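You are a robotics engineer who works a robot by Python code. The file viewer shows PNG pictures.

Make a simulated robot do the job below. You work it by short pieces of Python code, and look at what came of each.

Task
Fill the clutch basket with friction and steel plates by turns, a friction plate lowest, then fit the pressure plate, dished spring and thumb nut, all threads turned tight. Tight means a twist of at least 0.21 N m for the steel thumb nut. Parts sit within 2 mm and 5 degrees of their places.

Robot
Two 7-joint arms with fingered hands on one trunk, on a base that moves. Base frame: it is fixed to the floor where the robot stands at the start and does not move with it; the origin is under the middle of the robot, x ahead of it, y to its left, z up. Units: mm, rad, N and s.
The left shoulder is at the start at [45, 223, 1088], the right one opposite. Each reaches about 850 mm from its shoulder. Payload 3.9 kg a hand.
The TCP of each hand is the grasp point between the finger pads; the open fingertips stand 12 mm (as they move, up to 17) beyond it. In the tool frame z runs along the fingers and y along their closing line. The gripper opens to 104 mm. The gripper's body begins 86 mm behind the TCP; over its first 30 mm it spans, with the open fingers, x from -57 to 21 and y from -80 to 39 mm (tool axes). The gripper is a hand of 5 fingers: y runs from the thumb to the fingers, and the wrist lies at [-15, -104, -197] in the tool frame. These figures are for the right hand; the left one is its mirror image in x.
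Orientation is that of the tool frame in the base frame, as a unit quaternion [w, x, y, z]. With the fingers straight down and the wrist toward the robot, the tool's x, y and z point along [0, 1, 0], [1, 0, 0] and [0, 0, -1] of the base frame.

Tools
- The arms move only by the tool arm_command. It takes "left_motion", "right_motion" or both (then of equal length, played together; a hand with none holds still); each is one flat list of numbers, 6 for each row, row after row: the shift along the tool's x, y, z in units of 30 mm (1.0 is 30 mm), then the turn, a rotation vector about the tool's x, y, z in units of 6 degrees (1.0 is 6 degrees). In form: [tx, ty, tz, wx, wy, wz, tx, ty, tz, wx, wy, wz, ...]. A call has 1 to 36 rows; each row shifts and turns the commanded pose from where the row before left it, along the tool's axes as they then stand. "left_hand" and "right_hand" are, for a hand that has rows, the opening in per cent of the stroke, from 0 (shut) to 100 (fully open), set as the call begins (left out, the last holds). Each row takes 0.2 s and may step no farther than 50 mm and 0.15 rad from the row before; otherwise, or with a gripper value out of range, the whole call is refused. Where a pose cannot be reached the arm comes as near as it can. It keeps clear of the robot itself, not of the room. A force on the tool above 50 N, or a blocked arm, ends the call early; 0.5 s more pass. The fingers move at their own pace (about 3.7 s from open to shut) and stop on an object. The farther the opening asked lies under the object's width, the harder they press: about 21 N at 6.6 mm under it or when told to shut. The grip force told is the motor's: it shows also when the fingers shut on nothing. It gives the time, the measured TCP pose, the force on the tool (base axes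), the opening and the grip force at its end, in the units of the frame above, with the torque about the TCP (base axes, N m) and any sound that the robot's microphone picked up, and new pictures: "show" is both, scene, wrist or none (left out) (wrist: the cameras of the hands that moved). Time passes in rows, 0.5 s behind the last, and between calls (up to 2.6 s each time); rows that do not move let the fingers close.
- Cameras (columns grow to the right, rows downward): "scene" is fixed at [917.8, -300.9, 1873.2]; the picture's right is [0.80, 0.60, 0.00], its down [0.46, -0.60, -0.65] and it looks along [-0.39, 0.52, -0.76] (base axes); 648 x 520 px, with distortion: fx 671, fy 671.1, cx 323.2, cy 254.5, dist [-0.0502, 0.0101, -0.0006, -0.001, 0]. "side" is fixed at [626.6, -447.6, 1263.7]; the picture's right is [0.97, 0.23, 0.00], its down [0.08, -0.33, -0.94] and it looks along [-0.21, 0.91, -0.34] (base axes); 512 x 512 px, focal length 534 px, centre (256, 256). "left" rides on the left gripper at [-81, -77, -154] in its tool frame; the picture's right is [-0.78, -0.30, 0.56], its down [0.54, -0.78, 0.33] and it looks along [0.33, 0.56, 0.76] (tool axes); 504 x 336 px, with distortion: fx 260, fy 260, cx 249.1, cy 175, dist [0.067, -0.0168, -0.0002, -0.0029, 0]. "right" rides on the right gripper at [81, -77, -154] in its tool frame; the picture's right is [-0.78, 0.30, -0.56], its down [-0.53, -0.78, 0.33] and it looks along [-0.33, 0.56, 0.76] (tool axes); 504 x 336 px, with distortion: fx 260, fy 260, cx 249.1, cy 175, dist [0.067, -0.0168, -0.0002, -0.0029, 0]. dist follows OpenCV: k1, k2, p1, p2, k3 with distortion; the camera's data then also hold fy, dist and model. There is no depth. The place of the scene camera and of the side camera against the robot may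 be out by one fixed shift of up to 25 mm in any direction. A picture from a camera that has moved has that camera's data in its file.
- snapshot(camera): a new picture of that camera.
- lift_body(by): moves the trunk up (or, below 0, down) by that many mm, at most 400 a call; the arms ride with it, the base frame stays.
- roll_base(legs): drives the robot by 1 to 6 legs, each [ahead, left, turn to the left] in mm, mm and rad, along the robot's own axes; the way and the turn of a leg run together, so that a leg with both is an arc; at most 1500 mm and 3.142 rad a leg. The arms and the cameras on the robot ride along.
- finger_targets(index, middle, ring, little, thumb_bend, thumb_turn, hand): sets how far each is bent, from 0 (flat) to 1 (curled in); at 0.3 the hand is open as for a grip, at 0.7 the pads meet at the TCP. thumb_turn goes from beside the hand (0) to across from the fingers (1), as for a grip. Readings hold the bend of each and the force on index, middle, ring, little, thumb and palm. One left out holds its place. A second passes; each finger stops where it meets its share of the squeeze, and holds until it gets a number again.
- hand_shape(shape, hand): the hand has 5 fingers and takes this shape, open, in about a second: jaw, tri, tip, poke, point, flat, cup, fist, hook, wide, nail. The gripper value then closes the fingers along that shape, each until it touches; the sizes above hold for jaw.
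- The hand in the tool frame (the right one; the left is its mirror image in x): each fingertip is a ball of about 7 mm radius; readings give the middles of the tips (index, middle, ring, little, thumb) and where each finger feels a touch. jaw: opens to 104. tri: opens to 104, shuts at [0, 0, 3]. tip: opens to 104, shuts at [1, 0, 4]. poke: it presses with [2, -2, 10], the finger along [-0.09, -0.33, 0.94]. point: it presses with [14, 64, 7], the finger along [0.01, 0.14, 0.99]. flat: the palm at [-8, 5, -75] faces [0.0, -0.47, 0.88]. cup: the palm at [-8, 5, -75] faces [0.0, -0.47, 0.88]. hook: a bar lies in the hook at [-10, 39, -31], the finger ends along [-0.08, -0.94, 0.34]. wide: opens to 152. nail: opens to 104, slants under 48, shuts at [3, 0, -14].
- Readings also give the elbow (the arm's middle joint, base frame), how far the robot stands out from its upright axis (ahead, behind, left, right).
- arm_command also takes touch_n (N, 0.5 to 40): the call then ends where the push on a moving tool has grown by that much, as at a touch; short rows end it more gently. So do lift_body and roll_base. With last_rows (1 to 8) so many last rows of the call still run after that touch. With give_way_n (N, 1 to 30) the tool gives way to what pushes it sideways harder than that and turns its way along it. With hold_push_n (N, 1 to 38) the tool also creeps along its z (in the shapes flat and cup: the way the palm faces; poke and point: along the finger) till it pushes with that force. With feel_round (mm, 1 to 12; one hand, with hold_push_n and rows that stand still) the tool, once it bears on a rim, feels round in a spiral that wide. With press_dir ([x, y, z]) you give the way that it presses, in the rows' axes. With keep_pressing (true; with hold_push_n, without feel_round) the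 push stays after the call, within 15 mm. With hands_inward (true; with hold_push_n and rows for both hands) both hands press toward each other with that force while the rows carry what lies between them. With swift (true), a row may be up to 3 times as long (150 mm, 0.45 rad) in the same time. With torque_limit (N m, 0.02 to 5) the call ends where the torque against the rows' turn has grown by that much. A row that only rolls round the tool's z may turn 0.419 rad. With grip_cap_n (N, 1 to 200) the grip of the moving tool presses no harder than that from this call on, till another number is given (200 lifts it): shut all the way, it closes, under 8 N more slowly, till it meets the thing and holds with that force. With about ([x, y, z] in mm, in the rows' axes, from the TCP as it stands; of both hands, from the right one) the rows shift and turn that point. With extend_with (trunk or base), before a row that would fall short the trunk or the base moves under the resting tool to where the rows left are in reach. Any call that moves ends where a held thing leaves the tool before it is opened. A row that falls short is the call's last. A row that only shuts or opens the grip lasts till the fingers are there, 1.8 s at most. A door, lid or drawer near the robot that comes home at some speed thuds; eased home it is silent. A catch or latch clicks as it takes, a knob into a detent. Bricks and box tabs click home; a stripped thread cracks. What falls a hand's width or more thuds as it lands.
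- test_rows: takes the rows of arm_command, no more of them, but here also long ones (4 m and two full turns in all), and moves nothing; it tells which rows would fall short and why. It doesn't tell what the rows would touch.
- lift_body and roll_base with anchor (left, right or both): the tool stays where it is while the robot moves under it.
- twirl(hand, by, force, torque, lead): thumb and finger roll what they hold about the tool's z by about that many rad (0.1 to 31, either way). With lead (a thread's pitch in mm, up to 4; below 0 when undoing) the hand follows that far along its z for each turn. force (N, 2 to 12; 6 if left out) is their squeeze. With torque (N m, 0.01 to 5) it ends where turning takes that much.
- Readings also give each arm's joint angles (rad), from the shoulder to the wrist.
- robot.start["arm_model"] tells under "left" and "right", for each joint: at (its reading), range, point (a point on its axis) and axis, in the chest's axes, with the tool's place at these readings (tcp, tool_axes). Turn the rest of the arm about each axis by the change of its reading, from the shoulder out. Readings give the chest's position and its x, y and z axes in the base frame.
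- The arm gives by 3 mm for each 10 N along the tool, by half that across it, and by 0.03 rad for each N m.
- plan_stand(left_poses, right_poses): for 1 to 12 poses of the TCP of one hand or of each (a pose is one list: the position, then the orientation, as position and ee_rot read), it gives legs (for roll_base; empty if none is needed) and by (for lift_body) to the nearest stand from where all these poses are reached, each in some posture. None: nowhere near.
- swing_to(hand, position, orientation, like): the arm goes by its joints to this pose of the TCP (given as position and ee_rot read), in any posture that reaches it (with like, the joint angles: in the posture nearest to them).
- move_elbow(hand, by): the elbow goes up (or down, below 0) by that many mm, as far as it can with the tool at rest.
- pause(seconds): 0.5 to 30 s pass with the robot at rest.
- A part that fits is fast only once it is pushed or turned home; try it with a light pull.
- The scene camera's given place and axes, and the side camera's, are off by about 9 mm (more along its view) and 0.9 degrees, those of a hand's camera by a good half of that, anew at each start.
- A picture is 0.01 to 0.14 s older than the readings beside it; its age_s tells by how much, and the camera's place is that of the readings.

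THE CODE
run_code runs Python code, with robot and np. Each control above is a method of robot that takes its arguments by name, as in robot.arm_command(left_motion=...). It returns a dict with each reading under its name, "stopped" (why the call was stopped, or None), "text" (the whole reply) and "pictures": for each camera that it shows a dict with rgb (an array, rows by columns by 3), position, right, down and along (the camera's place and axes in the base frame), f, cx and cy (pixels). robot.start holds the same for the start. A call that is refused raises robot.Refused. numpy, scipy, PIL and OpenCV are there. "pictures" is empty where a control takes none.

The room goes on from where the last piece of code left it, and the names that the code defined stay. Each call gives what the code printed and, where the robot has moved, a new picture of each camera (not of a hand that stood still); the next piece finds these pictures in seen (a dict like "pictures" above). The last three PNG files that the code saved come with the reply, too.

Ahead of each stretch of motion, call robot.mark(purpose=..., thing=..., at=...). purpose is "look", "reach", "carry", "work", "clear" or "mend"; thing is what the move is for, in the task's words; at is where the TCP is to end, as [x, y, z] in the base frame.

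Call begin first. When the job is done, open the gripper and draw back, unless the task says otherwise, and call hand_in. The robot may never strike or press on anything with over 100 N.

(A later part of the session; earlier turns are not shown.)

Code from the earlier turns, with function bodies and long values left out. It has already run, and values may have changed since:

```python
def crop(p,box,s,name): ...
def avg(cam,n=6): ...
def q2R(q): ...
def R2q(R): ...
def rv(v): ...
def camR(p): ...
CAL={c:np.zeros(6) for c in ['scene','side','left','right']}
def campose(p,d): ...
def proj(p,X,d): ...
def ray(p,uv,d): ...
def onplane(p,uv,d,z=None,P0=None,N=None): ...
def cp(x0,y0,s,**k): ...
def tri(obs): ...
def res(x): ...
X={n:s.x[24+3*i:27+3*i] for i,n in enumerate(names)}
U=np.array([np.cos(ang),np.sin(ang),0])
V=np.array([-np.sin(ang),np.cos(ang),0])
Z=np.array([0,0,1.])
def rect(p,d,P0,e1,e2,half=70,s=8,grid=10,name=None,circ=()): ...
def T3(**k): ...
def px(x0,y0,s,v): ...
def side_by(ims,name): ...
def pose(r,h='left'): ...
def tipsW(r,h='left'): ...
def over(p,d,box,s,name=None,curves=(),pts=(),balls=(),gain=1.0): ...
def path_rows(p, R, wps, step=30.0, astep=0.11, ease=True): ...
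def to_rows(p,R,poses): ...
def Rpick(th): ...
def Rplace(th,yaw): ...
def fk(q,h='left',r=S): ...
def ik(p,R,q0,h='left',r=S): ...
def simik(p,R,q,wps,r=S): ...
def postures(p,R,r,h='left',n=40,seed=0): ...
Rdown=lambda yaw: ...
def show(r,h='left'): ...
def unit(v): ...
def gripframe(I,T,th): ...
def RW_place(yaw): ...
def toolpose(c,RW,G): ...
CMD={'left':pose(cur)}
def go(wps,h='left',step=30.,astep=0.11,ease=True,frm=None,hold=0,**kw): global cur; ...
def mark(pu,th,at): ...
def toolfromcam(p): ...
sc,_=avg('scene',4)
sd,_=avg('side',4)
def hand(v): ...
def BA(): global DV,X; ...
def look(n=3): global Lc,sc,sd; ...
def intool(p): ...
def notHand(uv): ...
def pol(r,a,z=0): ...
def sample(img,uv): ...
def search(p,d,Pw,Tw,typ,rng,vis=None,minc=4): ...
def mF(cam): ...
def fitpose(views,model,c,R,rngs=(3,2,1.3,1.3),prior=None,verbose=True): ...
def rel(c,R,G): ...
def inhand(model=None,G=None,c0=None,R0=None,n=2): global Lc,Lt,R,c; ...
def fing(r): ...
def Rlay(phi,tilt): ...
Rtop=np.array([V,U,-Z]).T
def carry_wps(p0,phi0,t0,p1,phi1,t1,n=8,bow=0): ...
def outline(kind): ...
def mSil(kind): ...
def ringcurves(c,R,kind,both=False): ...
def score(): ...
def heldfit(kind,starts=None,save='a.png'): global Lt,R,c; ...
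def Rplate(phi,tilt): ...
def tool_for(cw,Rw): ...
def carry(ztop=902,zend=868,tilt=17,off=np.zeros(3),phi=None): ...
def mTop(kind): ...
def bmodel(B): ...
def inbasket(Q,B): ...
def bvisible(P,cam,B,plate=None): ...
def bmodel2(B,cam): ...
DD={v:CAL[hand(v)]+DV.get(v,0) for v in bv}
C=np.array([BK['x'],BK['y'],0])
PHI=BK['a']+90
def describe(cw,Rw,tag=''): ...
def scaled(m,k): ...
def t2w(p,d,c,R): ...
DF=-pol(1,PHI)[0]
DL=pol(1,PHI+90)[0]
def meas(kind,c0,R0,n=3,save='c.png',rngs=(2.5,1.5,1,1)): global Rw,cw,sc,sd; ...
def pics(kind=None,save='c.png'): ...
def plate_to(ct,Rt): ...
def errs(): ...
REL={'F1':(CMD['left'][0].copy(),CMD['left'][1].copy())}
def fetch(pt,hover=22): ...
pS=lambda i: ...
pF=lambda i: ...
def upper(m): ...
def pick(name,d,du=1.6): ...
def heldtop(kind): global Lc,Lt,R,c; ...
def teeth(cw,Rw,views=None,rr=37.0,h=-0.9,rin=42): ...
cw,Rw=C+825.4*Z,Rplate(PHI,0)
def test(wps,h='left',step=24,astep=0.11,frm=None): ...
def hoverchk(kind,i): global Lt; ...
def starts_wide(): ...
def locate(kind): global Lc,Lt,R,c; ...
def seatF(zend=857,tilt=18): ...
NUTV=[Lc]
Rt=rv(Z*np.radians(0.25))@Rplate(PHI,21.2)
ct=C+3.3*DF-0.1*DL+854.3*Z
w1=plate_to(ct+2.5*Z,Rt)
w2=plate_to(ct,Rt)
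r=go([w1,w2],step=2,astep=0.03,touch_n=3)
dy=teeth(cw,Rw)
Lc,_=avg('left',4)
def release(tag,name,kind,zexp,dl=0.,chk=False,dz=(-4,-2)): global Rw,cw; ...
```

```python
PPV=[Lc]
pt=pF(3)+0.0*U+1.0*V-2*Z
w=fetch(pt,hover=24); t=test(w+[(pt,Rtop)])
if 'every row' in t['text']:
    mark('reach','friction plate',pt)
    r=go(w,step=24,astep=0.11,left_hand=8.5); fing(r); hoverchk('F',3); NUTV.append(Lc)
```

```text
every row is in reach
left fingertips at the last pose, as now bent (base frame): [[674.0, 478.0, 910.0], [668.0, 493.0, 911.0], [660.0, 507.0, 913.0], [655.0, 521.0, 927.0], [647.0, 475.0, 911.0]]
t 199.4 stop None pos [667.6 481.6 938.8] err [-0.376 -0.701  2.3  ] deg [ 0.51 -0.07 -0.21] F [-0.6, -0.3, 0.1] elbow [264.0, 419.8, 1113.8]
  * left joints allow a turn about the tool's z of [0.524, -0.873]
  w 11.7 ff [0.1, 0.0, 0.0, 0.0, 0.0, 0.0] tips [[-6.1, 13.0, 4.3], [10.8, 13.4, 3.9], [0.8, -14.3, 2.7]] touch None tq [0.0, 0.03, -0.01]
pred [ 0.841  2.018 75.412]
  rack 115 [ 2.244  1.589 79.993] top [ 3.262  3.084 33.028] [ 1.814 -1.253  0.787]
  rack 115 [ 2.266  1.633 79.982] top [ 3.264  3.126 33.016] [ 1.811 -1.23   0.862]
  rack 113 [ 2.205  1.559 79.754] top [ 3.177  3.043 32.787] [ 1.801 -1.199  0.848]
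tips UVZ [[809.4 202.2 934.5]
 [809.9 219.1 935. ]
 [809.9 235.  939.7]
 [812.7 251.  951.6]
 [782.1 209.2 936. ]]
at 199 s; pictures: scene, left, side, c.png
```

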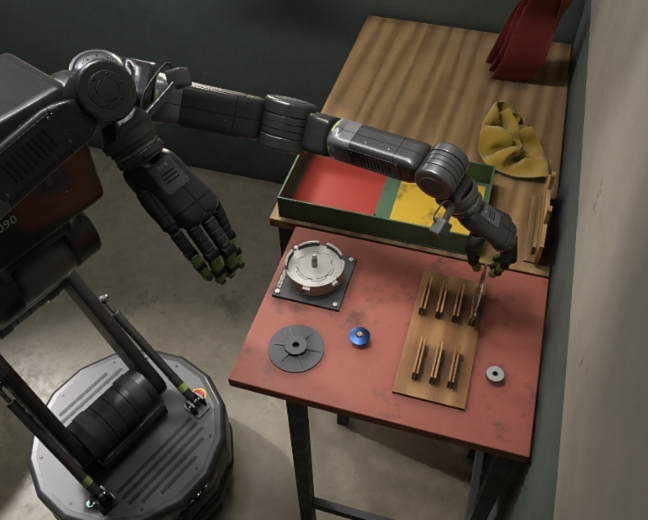

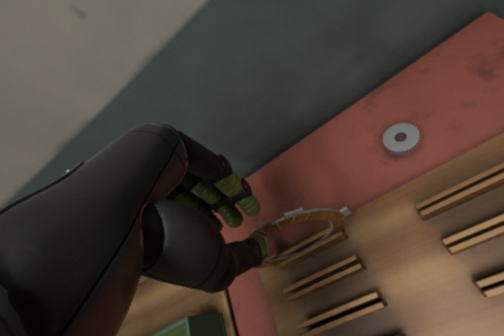

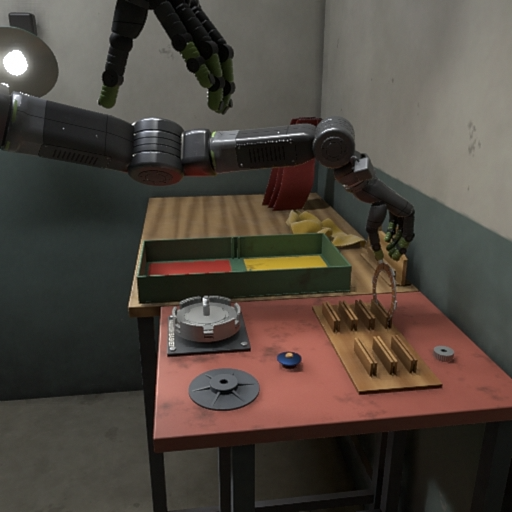

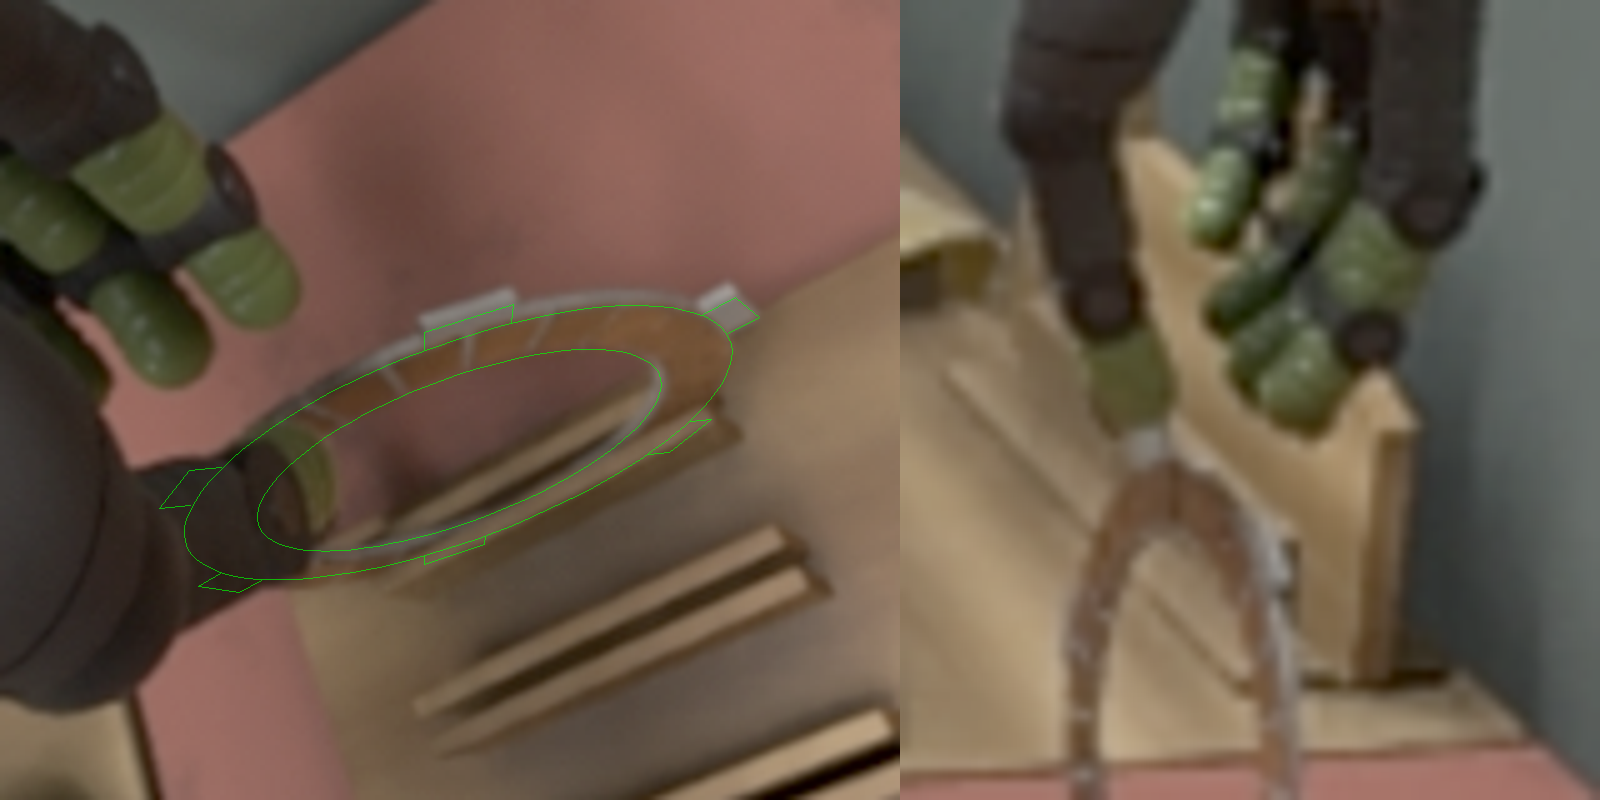

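```python
ok=pick('friction plate',-25.5*Z-0.8*U); print(ok)
look(3); NUTV.append(Lc); heldfit('F',starts_wide())
```

```text
t 201.0 stop None pos [668.1 481.2 913.1] err [ 0.87  -0.813  2.1  ] deg [ 0.41 -0.01  0.04] F [-0.6, -0.6, 0.2] elbow [265.0, 417.1, 1103.0]
  * left joints allow a turn about the tool's z of [0.524, -0.873]
  w 11.7 ff [0.1, 0.0, 0.0, 0.0, 0.0, 0.0] tips [[-6.1, 13.0, 4.3], [10.8, 13.4, 3.9], [0.8, -14.3, 2.7]] touch None tq [0.01, -0.04, 0.0]
t 202.5 stop None pos [669.6 481.3 912.5] err [ 0.878 -1.29   1.5  ] deg [ 0.41 -0.01 -0.21] F [-0.23, 0.03, -0.01] elbow [266.5, 414.5, 1106.4]
  * left_touch [[-1.5, 0.7, 3.6], [11.9, 0.0, 3.9], [27.2, -0.5, 1.7], None, [0.5, -2.3, 3.1]]
  * left joints allow a turn about the tool's z of [0.524, -0.873]
  w 0.0 ff [10.6, 5.8, 3.5, 0.0, 19.7, 0.0] tips [[-2.5, 4.3, 3.1], [12.4, 5.2, 3.7], [-0.2, -8.0, 2.8]] touch [[-1.5, 0.7, 3.6], [11.9, 0.0, 3.9], [27.2, -0.5, 1.7], None, [0.5, -2.3, 3.1]] tq [0.02, -0.01, -0.14]
t 204.2 stop None pos [669.1 481.8 946. ] err [ 0.378 -0.79   2.   ] deg [ 0.41 -0.01 -0.05] F [0.1, 0.2, -0.1] elbow [263.4, 418.2, 1115.1]
  * left_touch [[-9.9, -0.1, 3.7], [10.5, 0.5, 4.4], [26.5, -0.6, 0.1], None, [-1.9, -3.7, 2.1]]
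  * left joints allow a turn about the tool's z of [0.524, -0.873]
  w 0.0 ff [13.1, 5.0, 2.9, 0.1, 20.8, 0.0] tips [[-10.2, 4.5, 4.2], [10.4, 4.0, 3.4], [-1.0, -7.6, 3.4]] touch [[-9.9, -0.1, 3.7], [10.5, 0.5, 4.4], [26.5, -0.6, 0.1], None, [-1.9, -3.7, 2.1]] tq [0.01, 0.0, -0.02]
True
  held 152 [-1.22  -8.019 48.466] [ 7.998 -1.623 -4.617]
  held 151 [-1.217 -7.997 48.5  ] [ 8.004 -1.635 -4.597]
  held 151 [-1.172 -7.974 48.639] [ 8.017 -1.632 -4.608]
at 204 s; pictures: scene, left, side, a.png
```

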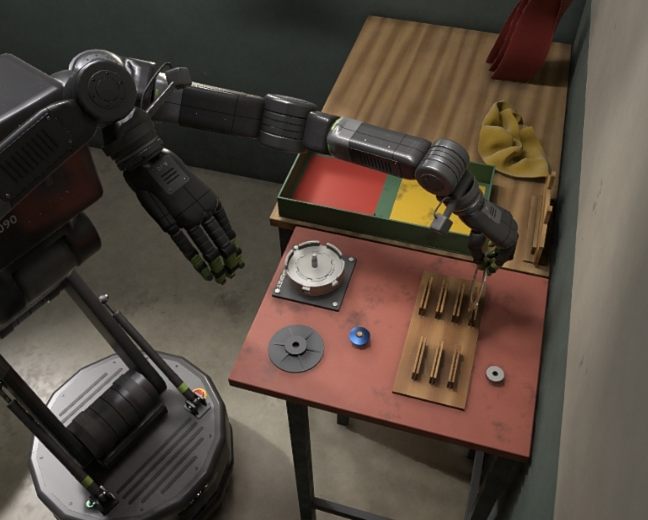

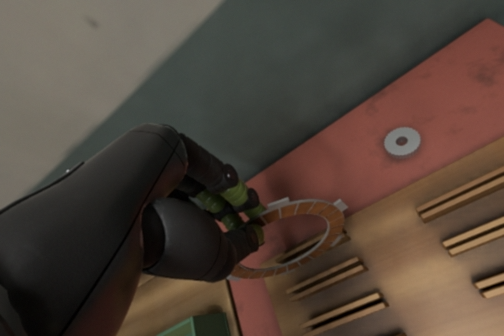

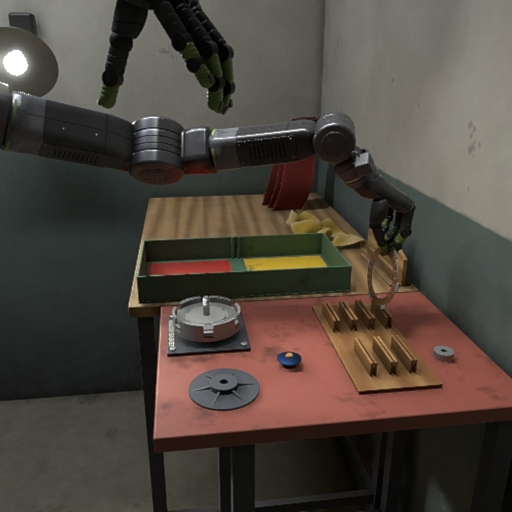

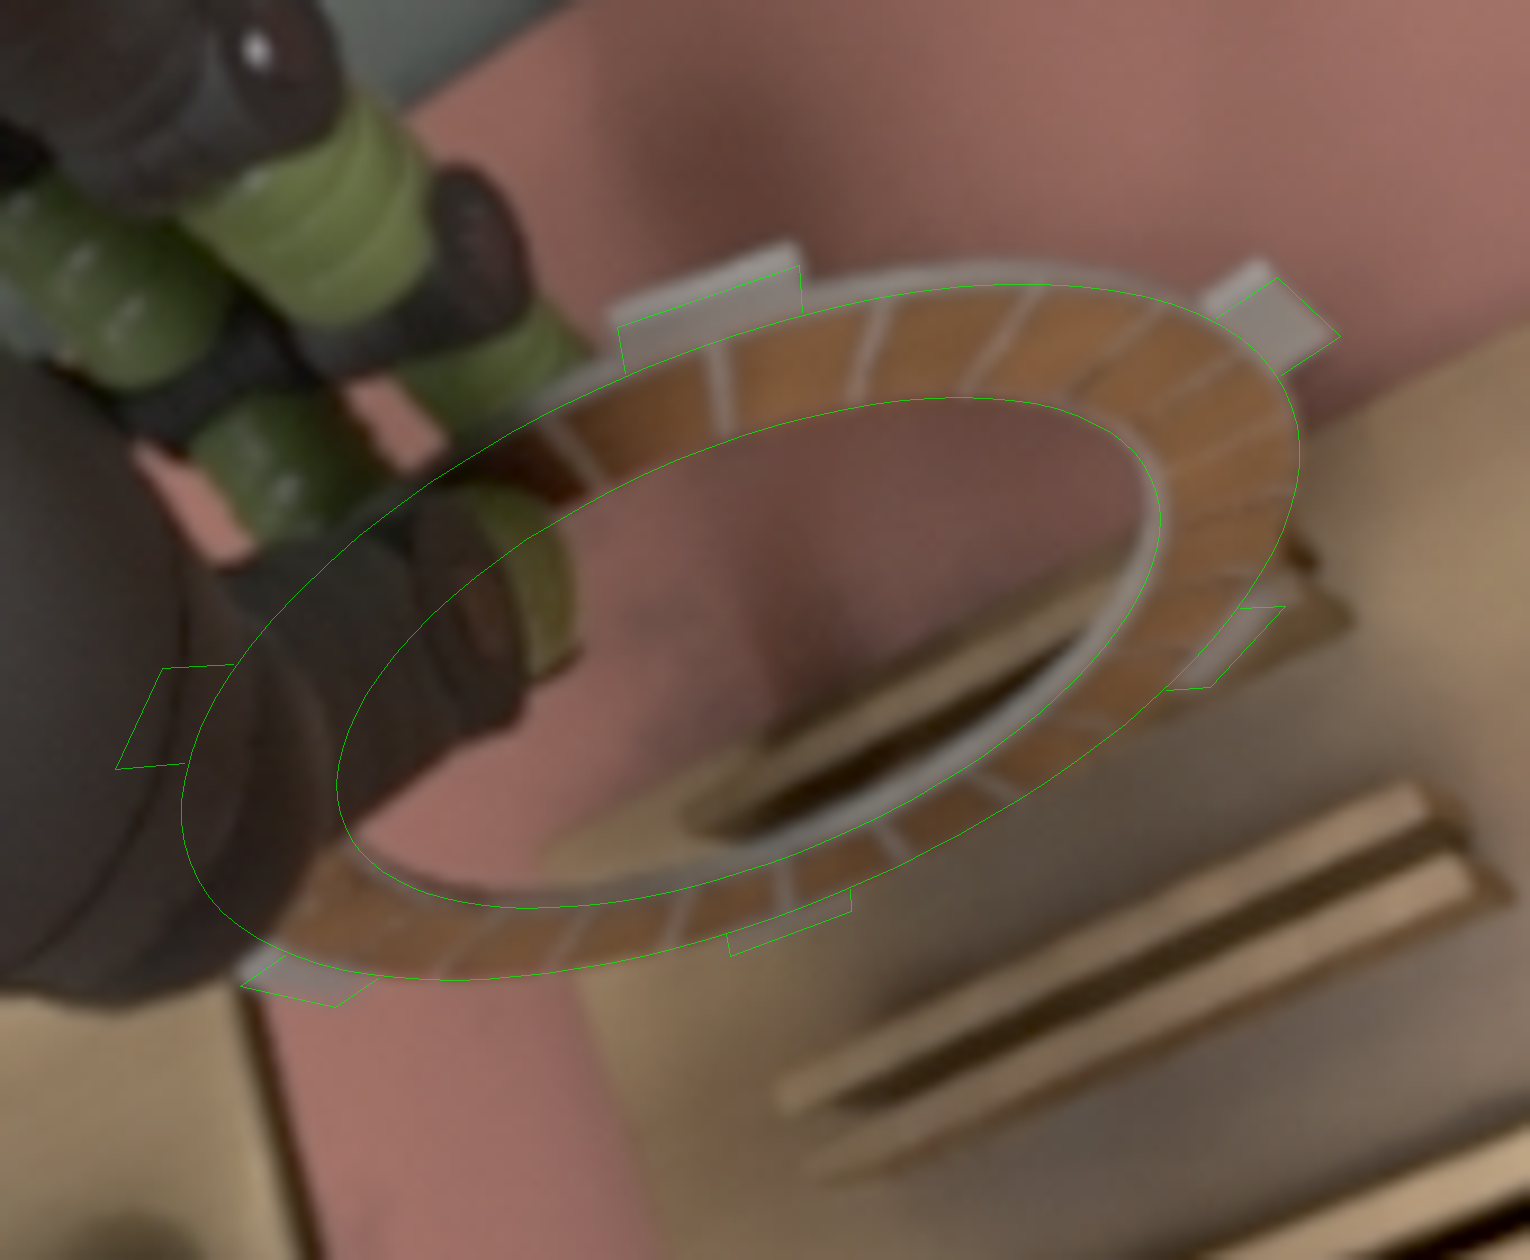

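```python
w=carry(ztop=906,zend=874,tilt=16.5,off=-2.5*DL+3*DF); mark('carry','friction plate',w[-1][0]-16*Z)
r=go(w,step=18,astep=0.09); fing(r); locate('F'); PPV.append(Lc)
```

```text
t 208.9 stop None pos [375.4 409.5 888.2] err [0.478 1.647 1.419] deg [ 0.35 -0.2  -0.19] F [0.2, -0.2, -0.3] elbow [72.7, 524.5, 1081.2]
  * left_touch [[-8.2, 2.3, 4.8], [10.5, -0.9, 2.6], [27.2, -3.2, -0.9], None, [0.5, -2.7, 3.1]]
  * left joints allow a turn about the tool's z of [2.269, -1.047]
  w 0.0 ff [12.5, 4.7, 1.8, 0.1, 18.6, 0.1] tips [[-6.8, 6.1, 4.6], [12.5, 3.8, 3.2], [-0.2, -8.0, 2.0]] touch [[-8.2, 2.3, 4.8], [10.5, -0.9, 2.6], [27.2, -3.2, -0.9], None, [0.5, -2.7, 3.1]] tq [-0.01, 0.01, 0.03]
  held [np.int64(167), np.int64(166), np.int64(166)] [ 3.047 -6.342 49.968] [ 7.002  1.163 -8.961]
wrist far 2.70 lat 1.76 z 871.60 tilt 18.06 roll -3.88 yaw -1.87
  fixed 449 far 1.53 lat 1.66 z 871.05 tilt 17.96 roll -4.19 yaw -1.37
at 209 s; pictures: scene, left, side, c.png
```

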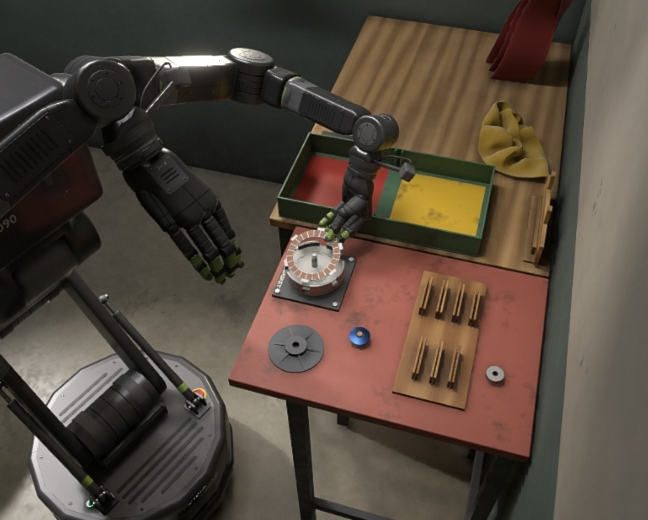

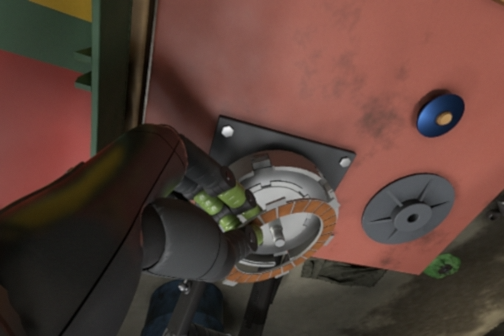

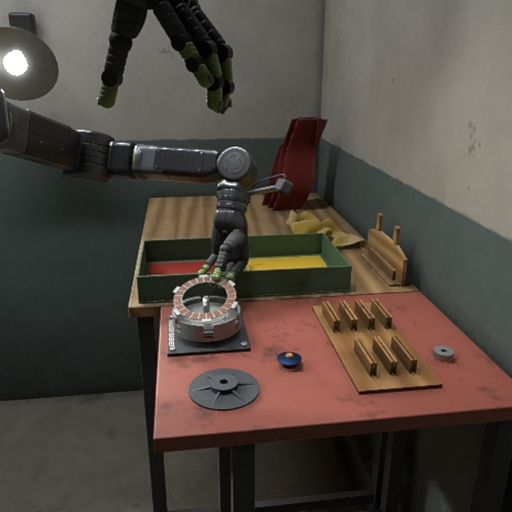

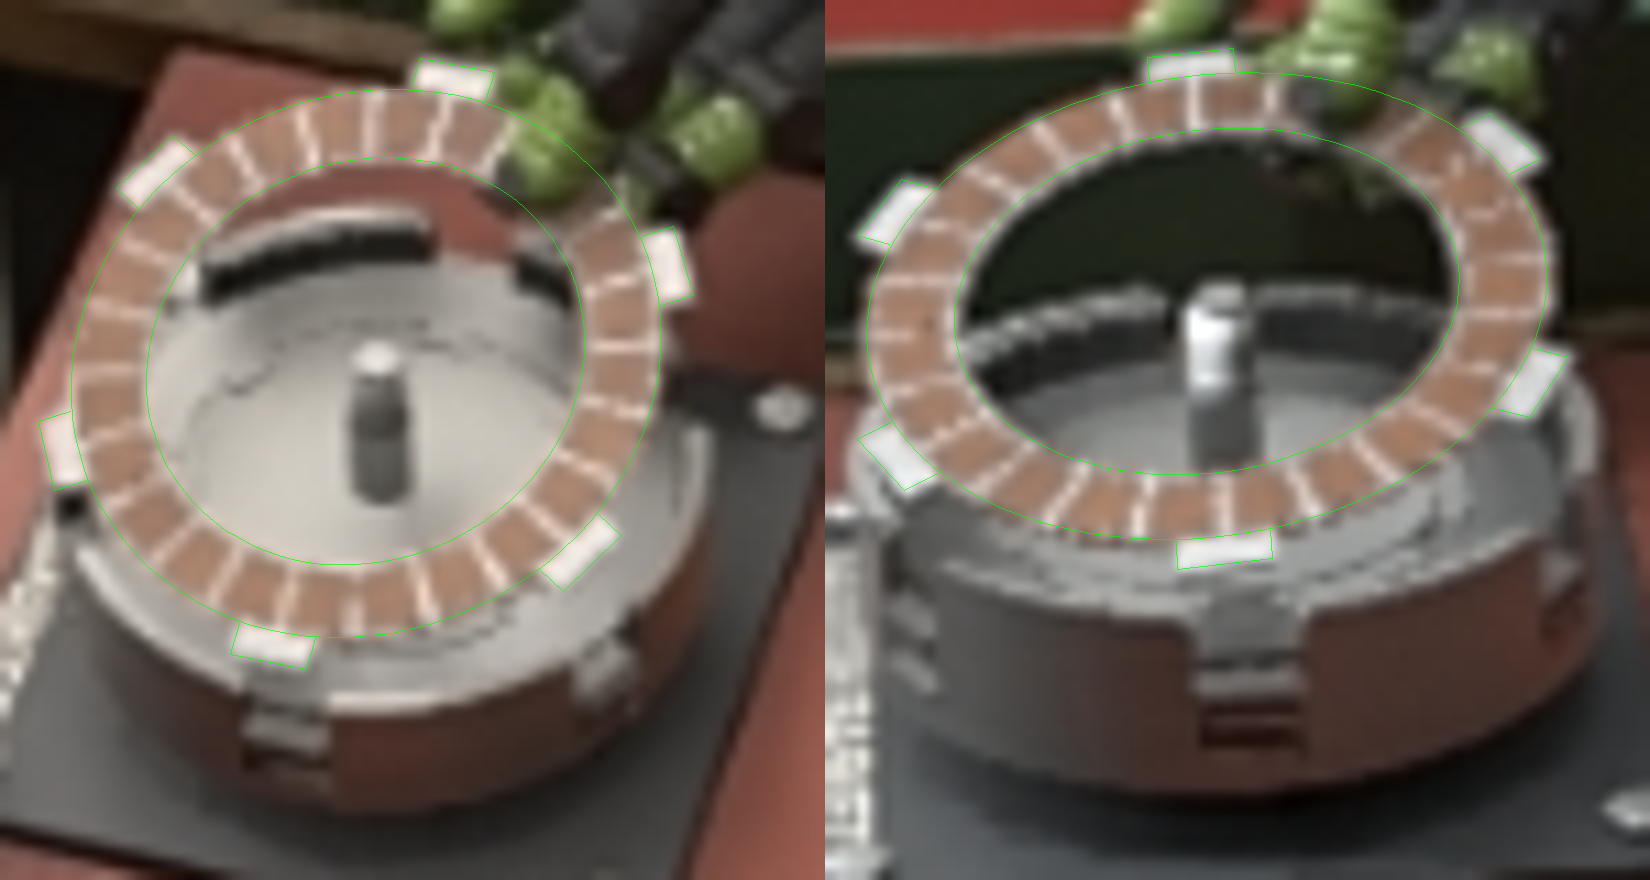

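```python
ct=C+2.2*DF+0.8*DL+865.5*Z; Rt=rv(Z*np.radians(-0.2))@rv(DF*np.radians(-1.5))@Rplate(PHI,18); describe(ct,Rt,'aim')
r=go([plate_to(ct,Rt)],step=3,astep=0.025); fing(r); meas('F',ct,Rt)
f_,l_,y_=errs()
if abs(l_-np.radians(y_)*50)<2.8 and score()>380:
    ct=C+2.0*DF+857*Z; Rt=rv(Z*np.radians(0.15))@rv(DF*np.radians(-1.0))@Rplate(PHI,18); w1=plate_to(C+2.0*DF+864.6*Z,Rt); w2=plate_to(ct,Rt)
    r=go([w1,w2],step=2.5,astep=0.018,touch_n=3); fing(r); meas('F',ct,Rt)
```

```text
aim far 2.20 lat 0.80 z 865.50 tilt 18.01 roll -1.36 yaw -0.44
t 210.3 stop None pos [374.6 407.6 883.3] err [0.136 0.337 1.796] deg [ 0.38  0.04 -0.01] F [0.4, 1.1, -0.7] elbow [67.3, 525.0, 1083.5]
  * left_touch [[-7.9, 2.0, 3.1], [11.5, -1.1, 2.9], [27.4, -2.8, -0.8], None, [0.4, -1.9, 2.5]]
  * left joints allow a turn about the tool's z of [2.269, -1.047]
  w 0.0 ff [12.5, 4.7, 1.7, 0.0, 18.6, 0.0] tips [[-6.8, 6.1, 4.6], [12.5, 3.8, 3.2], [-0.2, -8.0, 2.0]] touch [[-7.9, 2.0, 3.1], [11.5, -1.1, 2.9], [27.4, -2.8, -0.8], None, [0.4, -1.9, 2.5]] tq [0.03, -0.01, 0.0]
  fixed 459 far 2.90 lat -0.48 z 865.70 tilt 18.33 roll -1.13 yaw -0.27
t 212.0 stop None pos [373.6 408.2 873.8] err [-0.303 -0.161  1.253] deg [ 0.19 -0.03 -0.08] F [-1.2, -0.6, -1.6] elbow [63.4, 523.8, 1080.6]
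  * left_touch [[-6.9, 2.4, 4.0], [11.6, -0.9, 3.1], [27.3, -2.8, -0.4], None, [0.0, -2.2, 3.3]]
  * left joints allow a turn about the tool's z of [2.269, -1.047]
  w 0.0 ff [13.7, 4.4, 1.6, 0.1, 19.7, 0.0] tips [[-7.1, 4.9, 5.3], [12.5, 3.8, 3.2], [-0.2, -8.0, 2.0]] touch [[-6.9, 2.4, 4.0], [11.6, -0.9, 3.1], [27.3, -2.8, -0.4], None, [0.0, -2.2, 3.3]] tq [0.07, 0.03, -0.01]
  fixed 471 far 2.09 lat 1.01 z 856.31 tilt 18.22 roll -0.16 yaw 0.20
at 212 s; pictures: scene, left, side, c.png
```

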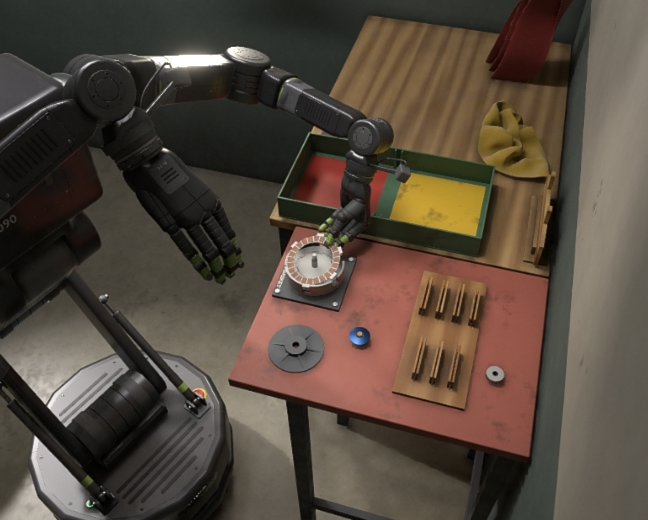

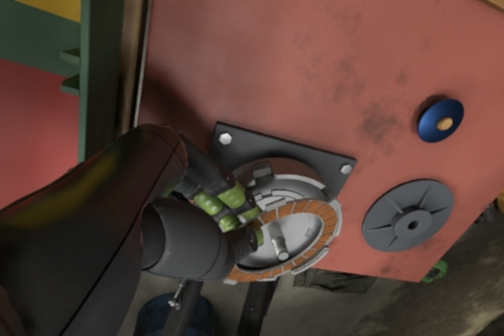

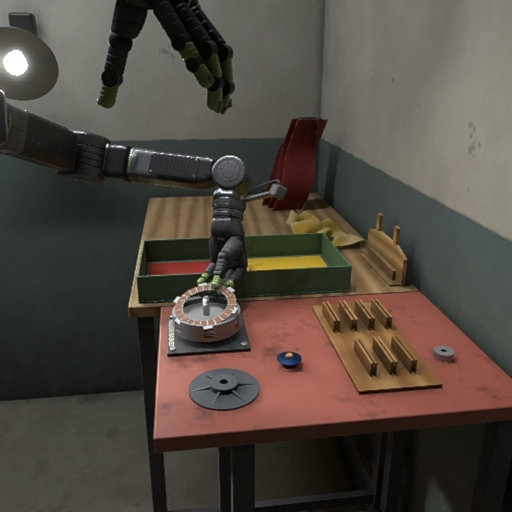

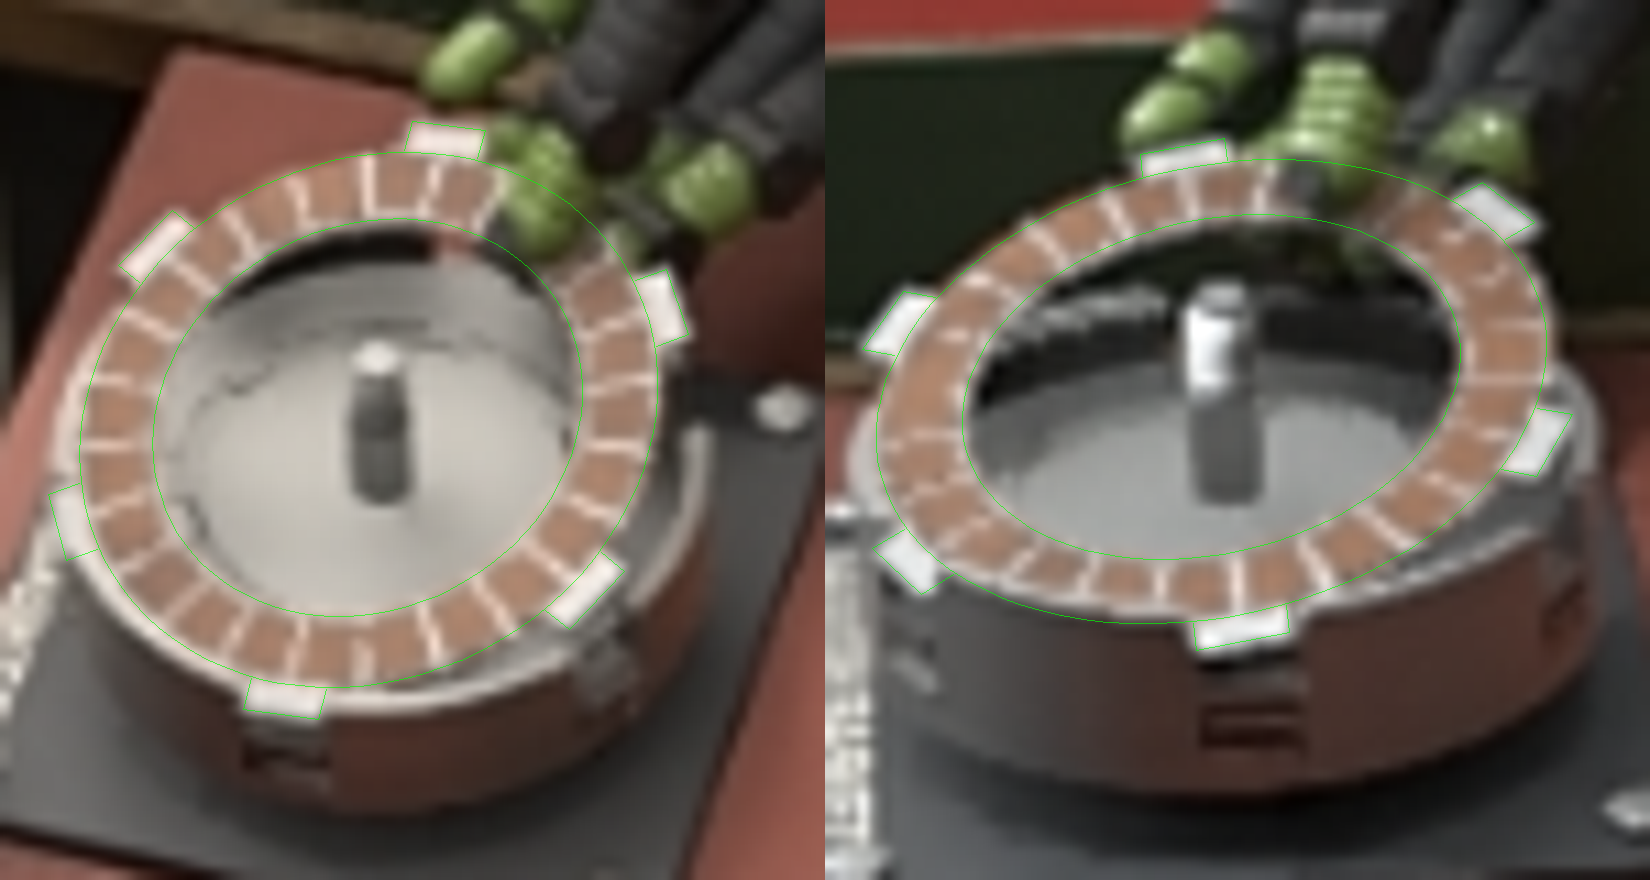

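```python
release('F4','friction plate','F',837.2,dl=-0.9,dz=(-2.5,1)); PPV.append(Lc)
```

```text
w 12.7 ff [0.1, 0.0, 0.0, 0.0, 0.0, 0.0] tips [[-6.9, 6.3, 5.5], [12.5, 3.8, 3.2], [0.9, -21.1, 1.9]] touch None tq [0.03, -0.04, 0.02]
t 214.6 stop None pos [377.8 429.2 873.2] err [-0.396 -0.757 -0.347] deg [ 0.04 -0.02 -0.09] F [-0.8, -1.2, -0.8] elbow [70.9, 519.8, 1074.5]
  * left joints allow a turn about the tool's z of [2.094, -0.873]
  w 12.7 ff [0.0, 0.0, 0.0, 0.0, 0.0, 0.1] tips [[-6.9, 6.3, 5.5], [12.5, 3.8, 3.2], [0.9, -21.1, 1.9]] touch None tq [-0.02, -0.03, -0.01]
at 215 s; pictures: scene, left, side, c.png, a.png
```

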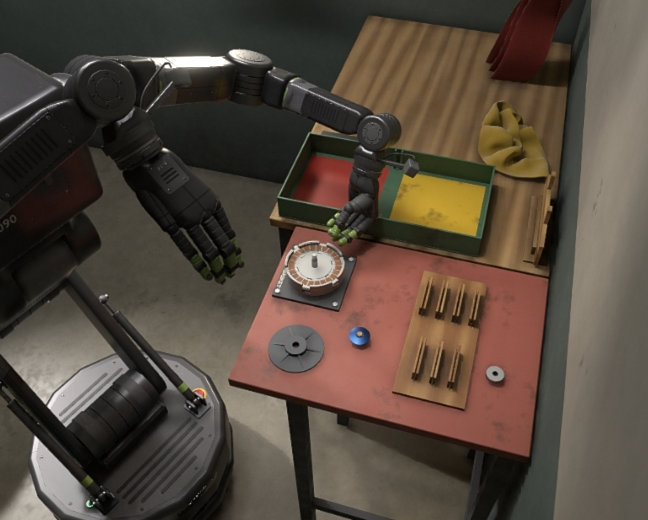

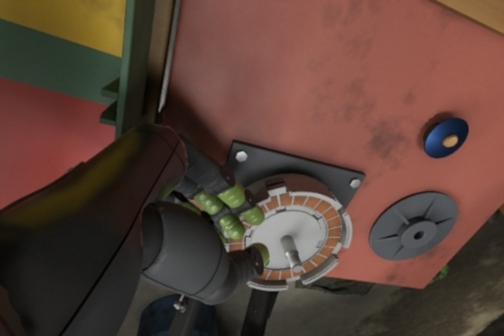

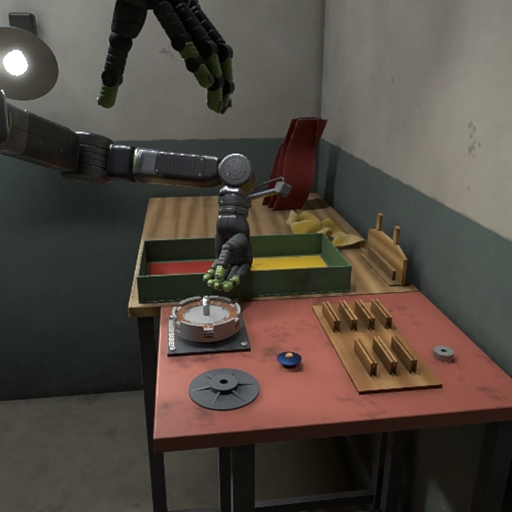

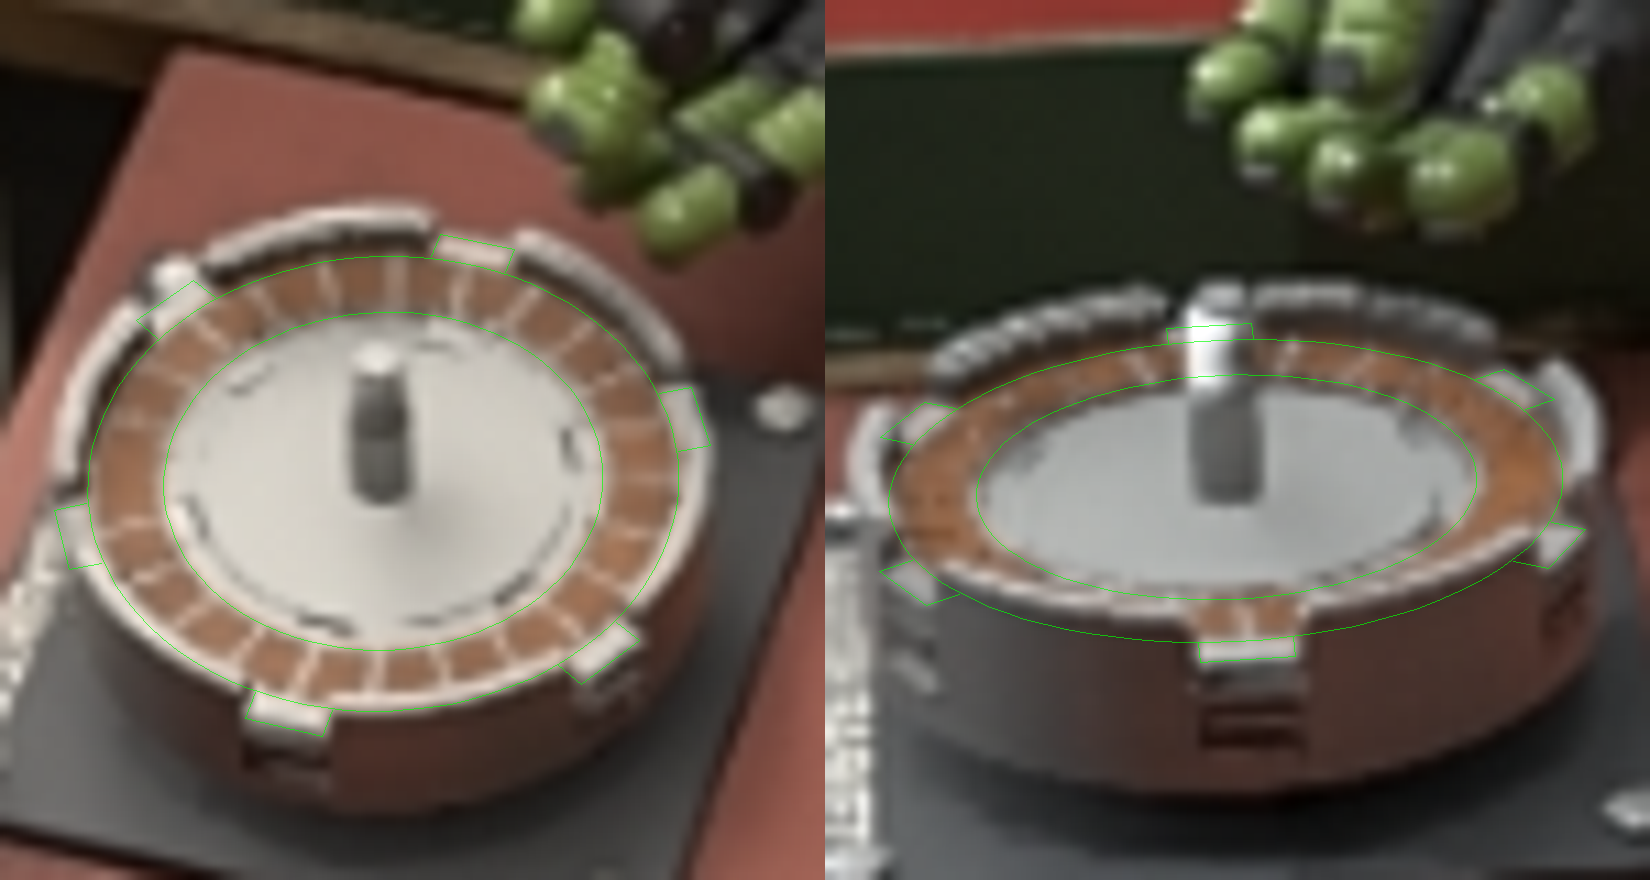

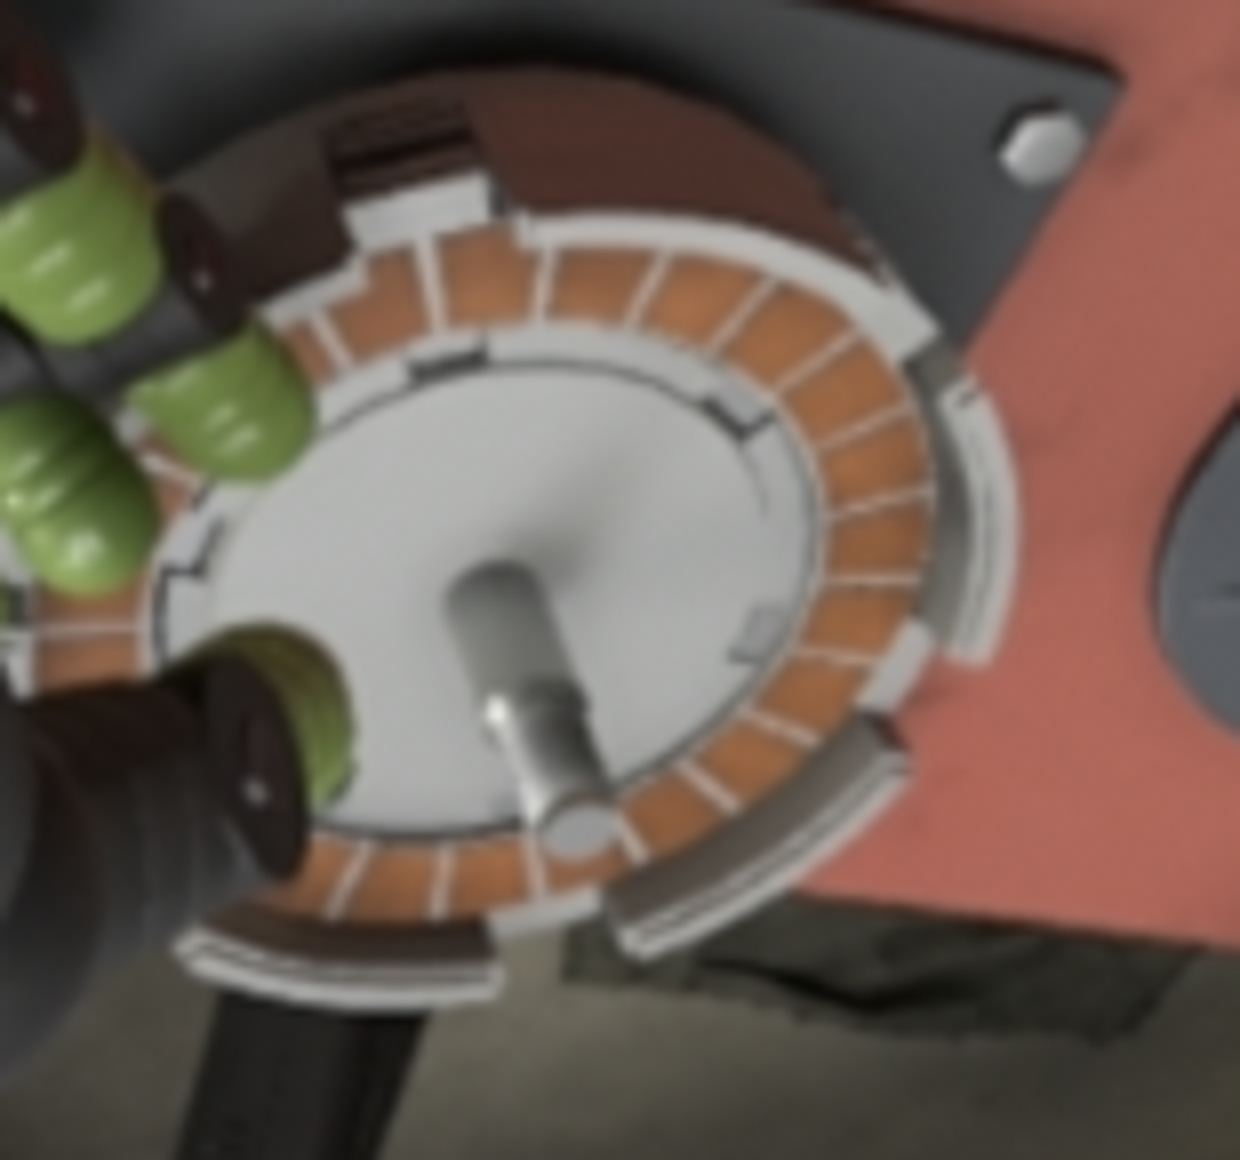

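```python
look(8)
def box(p,d,P,hw,hh=None):
    u=np.round(proj(p,np.array(P)[None],d)[0]).astype(int); hh=hh or hw; return (u[0]-hw,u[1]-hh,u[0]+hw,u[1]+hh)
P=X['PP']-6*Z
side_by([over(sc,DD['scene'],box(sc,DD['scene'],P,34),8,gain=1.4),over(sd,DD['side'],box(sd,DD['side'],P,40,34),8,gain=1.4),over(Lc,DD['L4'],box(Lc,DD['L4'],P,50,45),6,gain=1.4)],'a.png')
P=X['peg']-8*Z
side_by([over(sc,DD['scene'],box(sc,DD['scene'],P,17),16,gain=1.5),over(sd,DD['side'],box(sd,DD['side'],P,17),16,gain=1.5),over(Lc,DD['L4'],box(Lc,DD['L4'],P,34),8,gain=1.5)],'b.png')
P=X['nut']-6*Z
side_by([over(sc,DD['scene'],box(sc,DD['scene'],P,17),16,gain=1.4),over(sd,DD['side'],box(sd,DD['side'],P,17),16,gain=1.4),over(NUTV[2],CAL['left'],box(NUTV[2],CAL['left'],P,27),10,gain=1.4)],'c.png')
```

```text
at 215 s; pictures: a.png, b.png, c.png
```

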